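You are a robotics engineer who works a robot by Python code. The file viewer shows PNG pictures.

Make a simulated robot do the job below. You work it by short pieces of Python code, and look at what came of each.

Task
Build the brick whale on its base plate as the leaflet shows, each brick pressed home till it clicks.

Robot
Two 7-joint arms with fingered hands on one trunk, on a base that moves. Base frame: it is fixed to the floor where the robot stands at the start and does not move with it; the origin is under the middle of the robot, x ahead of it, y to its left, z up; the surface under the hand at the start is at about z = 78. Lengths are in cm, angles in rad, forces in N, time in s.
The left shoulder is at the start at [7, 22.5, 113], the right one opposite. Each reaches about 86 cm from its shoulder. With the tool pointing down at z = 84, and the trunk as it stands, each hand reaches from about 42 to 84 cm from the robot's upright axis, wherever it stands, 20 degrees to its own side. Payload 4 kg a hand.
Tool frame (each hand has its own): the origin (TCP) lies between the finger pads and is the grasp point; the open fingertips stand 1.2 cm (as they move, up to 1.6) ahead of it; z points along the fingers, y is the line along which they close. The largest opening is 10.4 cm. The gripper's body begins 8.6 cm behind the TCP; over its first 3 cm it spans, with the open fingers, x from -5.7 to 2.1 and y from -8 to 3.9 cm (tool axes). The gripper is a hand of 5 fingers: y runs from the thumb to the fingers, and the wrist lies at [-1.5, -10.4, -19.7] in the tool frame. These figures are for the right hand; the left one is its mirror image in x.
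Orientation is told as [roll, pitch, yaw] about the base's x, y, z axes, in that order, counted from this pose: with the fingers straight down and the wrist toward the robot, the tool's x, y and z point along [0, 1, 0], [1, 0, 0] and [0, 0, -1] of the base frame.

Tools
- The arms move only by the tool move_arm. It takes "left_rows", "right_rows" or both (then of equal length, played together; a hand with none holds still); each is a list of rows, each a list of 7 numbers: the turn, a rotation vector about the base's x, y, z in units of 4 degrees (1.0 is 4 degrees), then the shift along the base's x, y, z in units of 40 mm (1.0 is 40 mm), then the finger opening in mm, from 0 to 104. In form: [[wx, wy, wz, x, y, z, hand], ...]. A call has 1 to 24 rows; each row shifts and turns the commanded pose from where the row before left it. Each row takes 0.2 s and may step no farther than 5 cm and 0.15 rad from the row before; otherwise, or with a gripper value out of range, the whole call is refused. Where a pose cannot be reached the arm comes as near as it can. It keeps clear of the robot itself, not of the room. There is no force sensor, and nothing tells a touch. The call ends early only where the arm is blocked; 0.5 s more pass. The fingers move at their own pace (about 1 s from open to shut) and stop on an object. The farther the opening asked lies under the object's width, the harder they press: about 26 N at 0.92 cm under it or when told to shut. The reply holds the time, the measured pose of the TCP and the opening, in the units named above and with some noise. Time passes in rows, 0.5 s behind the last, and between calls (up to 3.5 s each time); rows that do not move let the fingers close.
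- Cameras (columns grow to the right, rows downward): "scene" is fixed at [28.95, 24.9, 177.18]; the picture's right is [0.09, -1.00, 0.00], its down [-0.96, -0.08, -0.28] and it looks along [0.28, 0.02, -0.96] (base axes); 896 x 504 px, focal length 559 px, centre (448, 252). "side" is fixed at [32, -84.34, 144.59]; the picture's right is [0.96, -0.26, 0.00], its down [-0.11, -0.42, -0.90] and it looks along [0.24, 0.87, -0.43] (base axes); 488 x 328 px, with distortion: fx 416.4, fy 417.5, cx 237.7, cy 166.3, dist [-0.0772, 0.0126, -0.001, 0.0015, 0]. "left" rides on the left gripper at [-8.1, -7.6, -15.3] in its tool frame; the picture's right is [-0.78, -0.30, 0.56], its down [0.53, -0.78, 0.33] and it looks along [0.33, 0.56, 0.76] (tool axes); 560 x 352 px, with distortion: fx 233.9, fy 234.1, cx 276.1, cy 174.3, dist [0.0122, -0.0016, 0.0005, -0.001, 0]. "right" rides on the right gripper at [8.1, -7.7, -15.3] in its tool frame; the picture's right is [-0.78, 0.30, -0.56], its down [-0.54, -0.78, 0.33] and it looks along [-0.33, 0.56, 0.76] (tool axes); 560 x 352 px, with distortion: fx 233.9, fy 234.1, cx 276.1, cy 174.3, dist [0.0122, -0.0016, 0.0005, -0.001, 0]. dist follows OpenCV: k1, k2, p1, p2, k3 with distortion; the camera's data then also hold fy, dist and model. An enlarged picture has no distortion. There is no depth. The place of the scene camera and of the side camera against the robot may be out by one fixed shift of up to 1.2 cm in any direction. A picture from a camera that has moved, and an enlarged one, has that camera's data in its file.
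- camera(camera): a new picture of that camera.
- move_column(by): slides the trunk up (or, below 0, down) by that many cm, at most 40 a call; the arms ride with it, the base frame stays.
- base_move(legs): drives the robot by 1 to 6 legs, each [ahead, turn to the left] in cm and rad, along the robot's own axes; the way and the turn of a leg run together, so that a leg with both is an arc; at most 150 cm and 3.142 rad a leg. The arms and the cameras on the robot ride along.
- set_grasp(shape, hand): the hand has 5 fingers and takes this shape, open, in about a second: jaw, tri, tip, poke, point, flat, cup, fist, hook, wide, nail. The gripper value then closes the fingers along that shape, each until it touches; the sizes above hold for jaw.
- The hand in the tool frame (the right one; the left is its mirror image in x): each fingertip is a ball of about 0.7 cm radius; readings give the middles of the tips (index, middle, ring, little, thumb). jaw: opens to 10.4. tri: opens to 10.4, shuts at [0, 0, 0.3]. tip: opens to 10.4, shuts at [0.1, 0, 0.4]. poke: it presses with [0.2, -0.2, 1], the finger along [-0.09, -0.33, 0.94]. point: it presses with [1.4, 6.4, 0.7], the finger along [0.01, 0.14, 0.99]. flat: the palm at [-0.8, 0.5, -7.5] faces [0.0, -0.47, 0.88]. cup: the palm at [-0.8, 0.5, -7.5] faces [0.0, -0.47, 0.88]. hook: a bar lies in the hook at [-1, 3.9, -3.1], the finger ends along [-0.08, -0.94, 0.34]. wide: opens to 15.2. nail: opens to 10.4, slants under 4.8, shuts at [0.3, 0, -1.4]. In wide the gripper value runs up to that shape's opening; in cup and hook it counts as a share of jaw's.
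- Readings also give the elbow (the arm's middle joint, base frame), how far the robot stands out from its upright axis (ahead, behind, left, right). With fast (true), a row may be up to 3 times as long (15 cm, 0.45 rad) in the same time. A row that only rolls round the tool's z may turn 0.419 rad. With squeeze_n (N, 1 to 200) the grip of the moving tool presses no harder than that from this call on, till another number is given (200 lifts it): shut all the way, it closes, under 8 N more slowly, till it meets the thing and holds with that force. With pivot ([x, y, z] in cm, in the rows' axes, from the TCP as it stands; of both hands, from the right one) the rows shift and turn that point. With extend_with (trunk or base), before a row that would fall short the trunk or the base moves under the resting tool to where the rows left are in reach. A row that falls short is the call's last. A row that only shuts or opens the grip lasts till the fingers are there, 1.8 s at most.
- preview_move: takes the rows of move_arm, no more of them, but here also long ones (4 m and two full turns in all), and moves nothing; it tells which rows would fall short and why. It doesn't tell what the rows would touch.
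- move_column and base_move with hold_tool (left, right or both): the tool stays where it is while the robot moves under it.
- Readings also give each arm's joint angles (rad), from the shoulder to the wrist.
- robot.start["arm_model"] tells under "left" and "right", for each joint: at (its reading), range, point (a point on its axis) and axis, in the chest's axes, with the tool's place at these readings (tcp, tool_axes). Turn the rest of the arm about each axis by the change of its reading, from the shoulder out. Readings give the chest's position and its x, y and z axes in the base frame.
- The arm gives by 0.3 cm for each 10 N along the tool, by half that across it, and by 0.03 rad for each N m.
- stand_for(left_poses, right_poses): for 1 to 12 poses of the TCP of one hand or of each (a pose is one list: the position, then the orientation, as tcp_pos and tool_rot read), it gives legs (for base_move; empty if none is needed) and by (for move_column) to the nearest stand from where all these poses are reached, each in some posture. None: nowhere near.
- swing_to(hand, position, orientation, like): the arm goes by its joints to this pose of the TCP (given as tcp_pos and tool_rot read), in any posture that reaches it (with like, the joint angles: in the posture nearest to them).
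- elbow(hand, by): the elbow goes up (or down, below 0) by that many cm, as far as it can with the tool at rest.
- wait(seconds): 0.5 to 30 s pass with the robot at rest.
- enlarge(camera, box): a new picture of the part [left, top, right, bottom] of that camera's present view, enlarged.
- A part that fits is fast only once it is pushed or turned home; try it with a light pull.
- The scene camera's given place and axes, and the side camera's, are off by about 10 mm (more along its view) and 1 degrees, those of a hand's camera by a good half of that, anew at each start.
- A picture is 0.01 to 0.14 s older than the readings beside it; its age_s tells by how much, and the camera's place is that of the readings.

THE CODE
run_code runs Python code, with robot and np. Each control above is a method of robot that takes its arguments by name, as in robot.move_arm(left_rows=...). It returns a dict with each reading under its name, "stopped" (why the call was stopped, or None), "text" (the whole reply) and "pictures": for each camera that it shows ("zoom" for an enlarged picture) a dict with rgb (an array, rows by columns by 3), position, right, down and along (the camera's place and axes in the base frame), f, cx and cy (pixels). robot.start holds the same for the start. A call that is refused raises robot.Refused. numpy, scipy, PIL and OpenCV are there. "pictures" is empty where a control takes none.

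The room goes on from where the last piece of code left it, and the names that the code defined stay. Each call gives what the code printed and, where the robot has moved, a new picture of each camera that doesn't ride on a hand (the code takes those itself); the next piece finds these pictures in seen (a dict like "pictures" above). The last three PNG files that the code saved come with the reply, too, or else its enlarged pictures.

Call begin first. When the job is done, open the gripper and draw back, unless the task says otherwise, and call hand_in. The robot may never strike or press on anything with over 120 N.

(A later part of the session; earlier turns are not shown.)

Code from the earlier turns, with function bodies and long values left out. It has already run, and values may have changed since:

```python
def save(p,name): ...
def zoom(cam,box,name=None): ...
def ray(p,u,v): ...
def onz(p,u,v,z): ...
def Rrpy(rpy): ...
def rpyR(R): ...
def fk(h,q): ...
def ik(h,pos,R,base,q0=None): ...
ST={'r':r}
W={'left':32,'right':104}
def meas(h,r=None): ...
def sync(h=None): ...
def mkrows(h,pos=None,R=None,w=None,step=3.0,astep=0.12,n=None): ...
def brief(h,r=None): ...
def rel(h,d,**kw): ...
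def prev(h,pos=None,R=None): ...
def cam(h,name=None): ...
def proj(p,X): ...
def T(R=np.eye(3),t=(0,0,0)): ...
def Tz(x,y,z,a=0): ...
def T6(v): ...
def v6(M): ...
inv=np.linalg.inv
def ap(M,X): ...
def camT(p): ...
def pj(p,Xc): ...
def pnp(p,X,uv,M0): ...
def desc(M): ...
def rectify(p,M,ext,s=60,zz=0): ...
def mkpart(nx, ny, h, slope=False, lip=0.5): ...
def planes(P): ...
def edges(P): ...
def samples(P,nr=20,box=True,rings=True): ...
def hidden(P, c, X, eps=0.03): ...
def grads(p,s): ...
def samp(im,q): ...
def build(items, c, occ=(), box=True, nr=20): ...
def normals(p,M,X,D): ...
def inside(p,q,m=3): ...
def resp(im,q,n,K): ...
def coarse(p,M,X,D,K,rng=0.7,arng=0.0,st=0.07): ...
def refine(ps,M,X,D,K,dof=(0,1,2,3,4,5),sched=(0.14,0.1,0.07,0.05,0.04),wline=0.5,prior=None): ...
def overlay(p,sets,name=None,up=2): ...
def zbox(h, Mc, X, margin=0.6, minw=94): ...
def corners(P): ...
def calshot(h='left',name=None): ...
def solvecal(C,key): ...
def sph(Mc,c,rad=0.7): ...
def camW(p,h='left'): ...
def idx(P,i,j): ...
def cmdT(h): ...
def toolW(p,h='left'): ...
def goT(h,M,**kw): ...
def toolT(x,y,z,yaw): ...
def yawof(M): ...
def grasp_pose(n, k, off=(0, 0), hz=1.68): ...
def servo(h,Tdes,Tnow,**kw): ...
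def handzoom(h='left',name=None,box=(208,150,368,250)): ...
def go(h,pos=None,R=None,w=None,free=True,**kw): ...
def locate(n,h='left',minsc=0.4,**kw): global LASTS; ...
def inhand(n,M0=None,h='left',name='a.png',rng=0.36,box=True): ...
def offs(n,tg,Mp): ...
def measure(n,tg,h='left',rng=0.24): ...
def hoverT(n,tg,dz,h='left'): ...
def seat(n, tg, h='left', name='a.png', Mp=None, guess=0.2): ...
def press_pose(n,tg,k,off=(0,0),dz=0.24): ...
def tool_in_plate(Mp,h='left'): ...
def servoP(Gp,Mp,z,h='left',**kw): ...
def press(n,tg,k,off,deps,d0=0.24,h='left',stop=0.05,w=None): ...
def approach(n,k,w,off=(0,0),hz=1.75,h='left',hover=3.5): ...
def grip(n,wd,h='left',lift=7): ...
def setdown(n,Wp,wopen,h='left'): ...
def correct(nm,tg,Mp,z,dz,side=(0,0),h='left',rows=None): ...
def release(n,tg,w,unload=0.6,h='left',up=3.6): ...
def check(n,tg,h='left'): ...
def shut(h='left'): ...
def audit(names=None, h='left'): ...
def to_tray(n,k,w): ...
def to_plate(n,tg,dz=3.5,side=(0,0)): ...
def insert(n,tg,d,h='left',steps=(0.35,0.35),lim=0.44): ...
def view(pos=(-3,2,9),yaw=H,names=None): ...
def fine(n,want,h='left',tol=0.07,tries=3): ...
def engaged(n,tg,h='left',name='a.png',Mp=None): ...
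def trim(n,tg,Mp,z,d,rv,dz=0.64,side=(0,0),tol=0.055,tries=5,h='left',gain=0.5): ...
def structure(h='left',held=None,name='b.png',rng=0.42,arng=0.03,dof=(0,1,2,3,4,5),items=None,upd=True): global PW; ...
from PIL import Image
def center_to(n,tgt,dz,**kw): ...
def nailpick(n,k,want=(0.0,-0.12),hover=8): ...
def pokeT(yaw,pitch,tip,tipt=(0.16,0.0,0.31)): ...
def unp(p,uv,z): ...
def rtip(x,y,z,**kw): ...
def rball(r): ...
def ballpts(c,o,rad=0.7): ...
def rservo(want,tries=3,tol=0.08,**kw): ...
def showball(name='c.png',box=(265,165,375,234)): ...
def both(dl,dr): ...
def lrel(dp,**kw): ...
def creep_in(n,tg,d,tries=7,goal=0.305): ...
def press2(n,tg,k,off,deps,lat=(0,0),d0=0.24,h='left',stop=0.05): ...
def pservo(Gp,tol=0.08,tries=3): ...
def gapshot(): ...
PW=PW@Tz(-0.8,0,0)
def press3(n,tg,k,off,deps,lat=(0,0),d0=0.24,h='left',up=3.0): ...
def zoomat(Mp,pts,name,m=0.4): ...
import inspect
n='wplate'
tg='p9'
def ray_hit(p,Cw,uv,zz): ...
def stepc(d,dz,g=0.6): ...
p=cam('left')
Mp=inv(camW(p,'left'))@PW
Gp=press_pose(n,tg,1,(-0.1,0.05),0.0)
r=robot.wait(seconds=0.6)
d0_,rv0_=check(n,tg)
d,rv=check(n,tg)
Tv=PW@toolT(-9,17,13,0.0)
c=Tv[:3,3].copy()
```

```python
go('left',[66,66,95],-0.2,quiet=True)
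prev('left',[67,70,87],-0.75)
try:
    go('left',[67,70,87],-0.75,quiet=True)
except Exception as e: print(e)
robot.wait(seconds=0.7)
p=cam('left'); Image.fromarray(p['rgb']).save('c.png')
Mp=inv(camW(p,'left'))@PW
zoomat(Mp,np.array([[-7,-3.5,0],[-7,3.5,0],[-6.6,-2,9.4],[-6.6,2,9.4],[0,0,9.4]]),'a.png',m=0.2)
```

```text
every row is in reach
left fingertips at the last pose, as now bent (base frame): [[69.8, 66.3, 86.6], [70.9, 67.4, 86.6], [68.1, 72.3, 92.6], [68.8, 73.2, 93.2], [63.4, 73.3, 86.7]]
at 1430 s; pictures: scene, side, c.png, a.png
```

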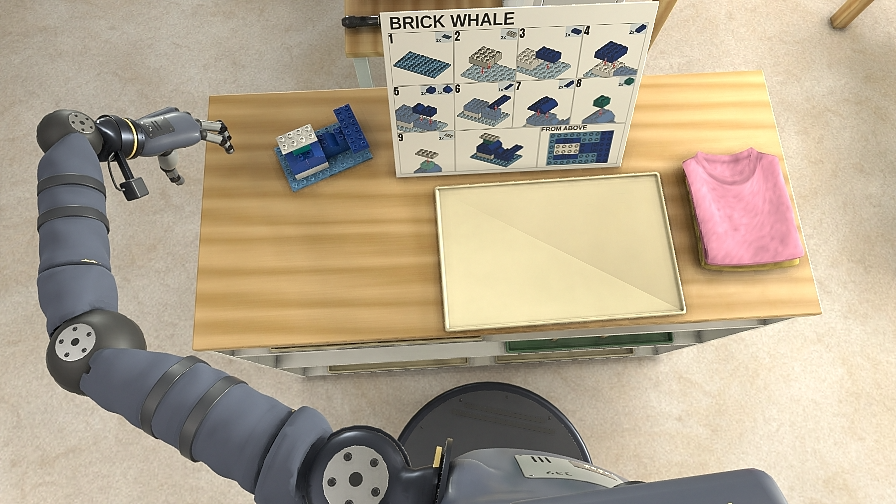

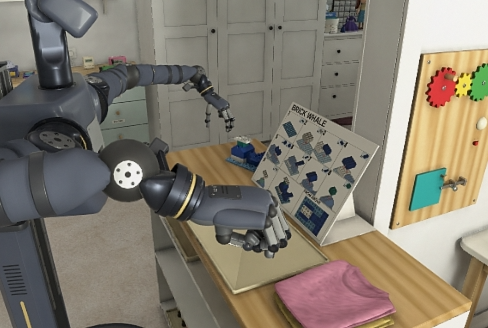

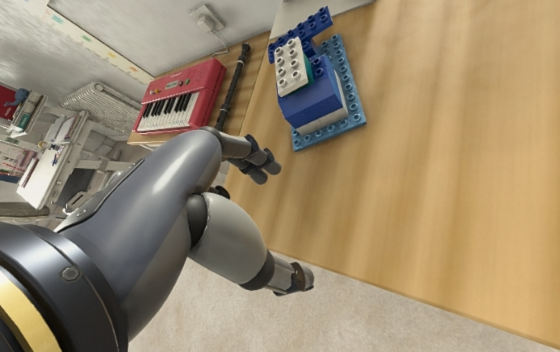

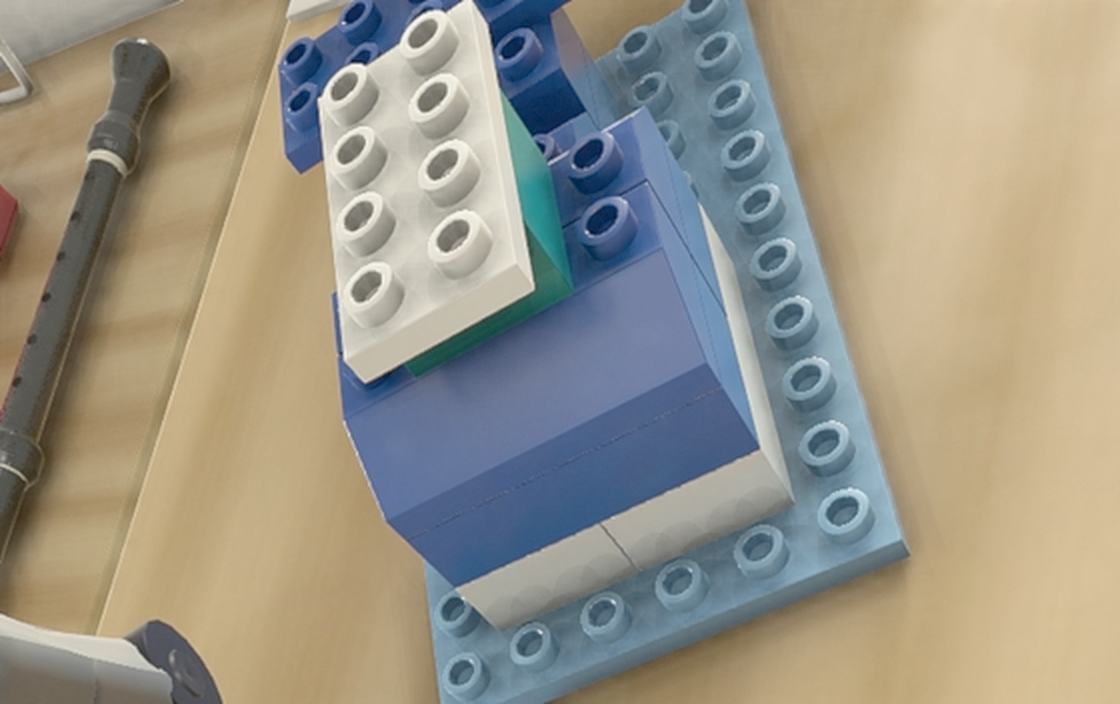

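```python
go('left',[62,68,98],-0.3,quiet=True)
go('left',[54,56,102],0.2,quiet=True)
r=robot.set_grasp(shape='jaw',hand='left'); W['left']=104
r=robot.set_grasp(shape='jaw',hand='right'); W['right']=104
ST['r']=r=robot.wait(seconds=2.0); brief('left'); brief('right')
z=robot.enlarge(camera='scene',box=[250,90,410,200]); Image.fromarray(z['pictures']['zoom']['rgb']).save('a.png')
z=robot.enlarge(camera='side',box=[205,125,290,182]); Image.fromarray(z['pictures']['zoom']['rgb']).save('b.png')
Image.fromarray(robot.start['pictures']['scene']['rgb']).save('c.png')
```

```text
left tcp [53.72, 56.26, 102.04] rot [0.005, 0.001, 0.2] w 9.75 | cmd [ 54.  56. 102.] [0.  0.  0.2] q [ 1.39  1.96 -1.13  2.22  1.43 -1.22  0.62] stop None
right tcp [48.94, -40.91, 109.05] rot [0.004, -0.4, -0.168] w 9.98 | cmd [ 48.84 -41.02 109.08] [ 0.003 -0.401 -0.166] q [ 1.13  2.13 -0.97  2.19  1.58 -0.6   0.36] stop None
at 1438 s; pictures: scene, side, a.png, b.png, c.png
```

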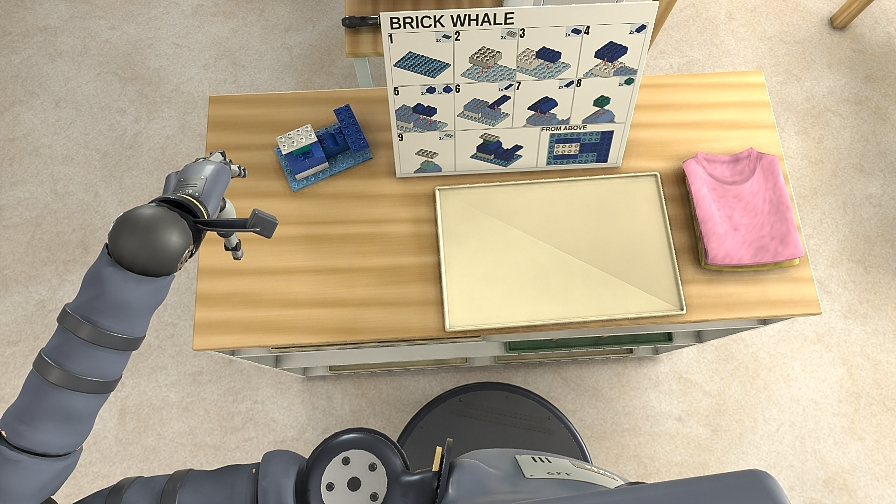

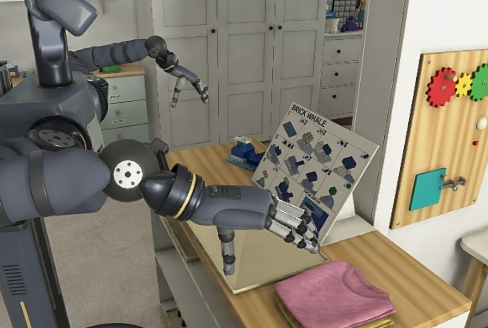

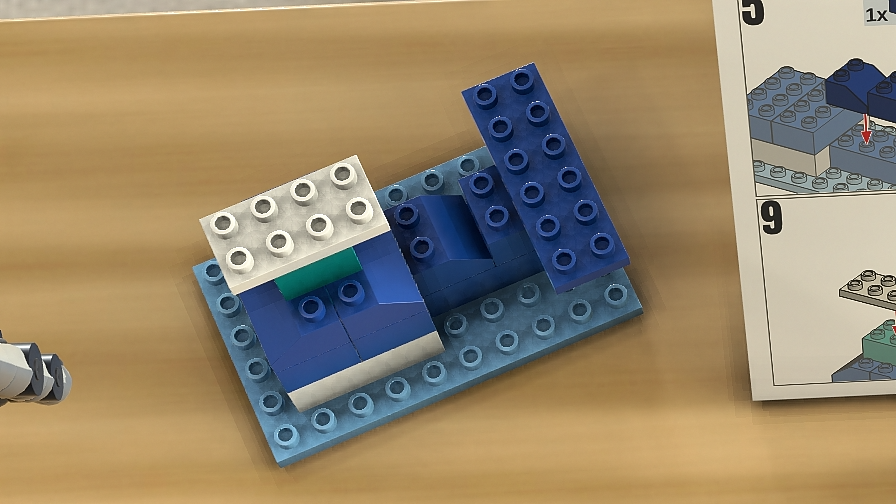

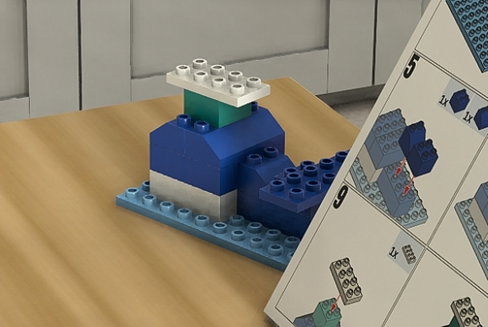

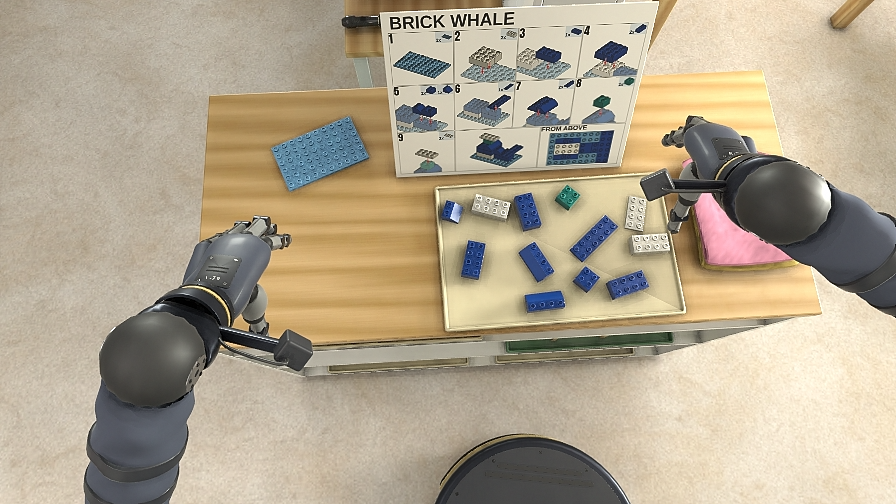

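Request:
hand_in()

```text
Handed in.
```

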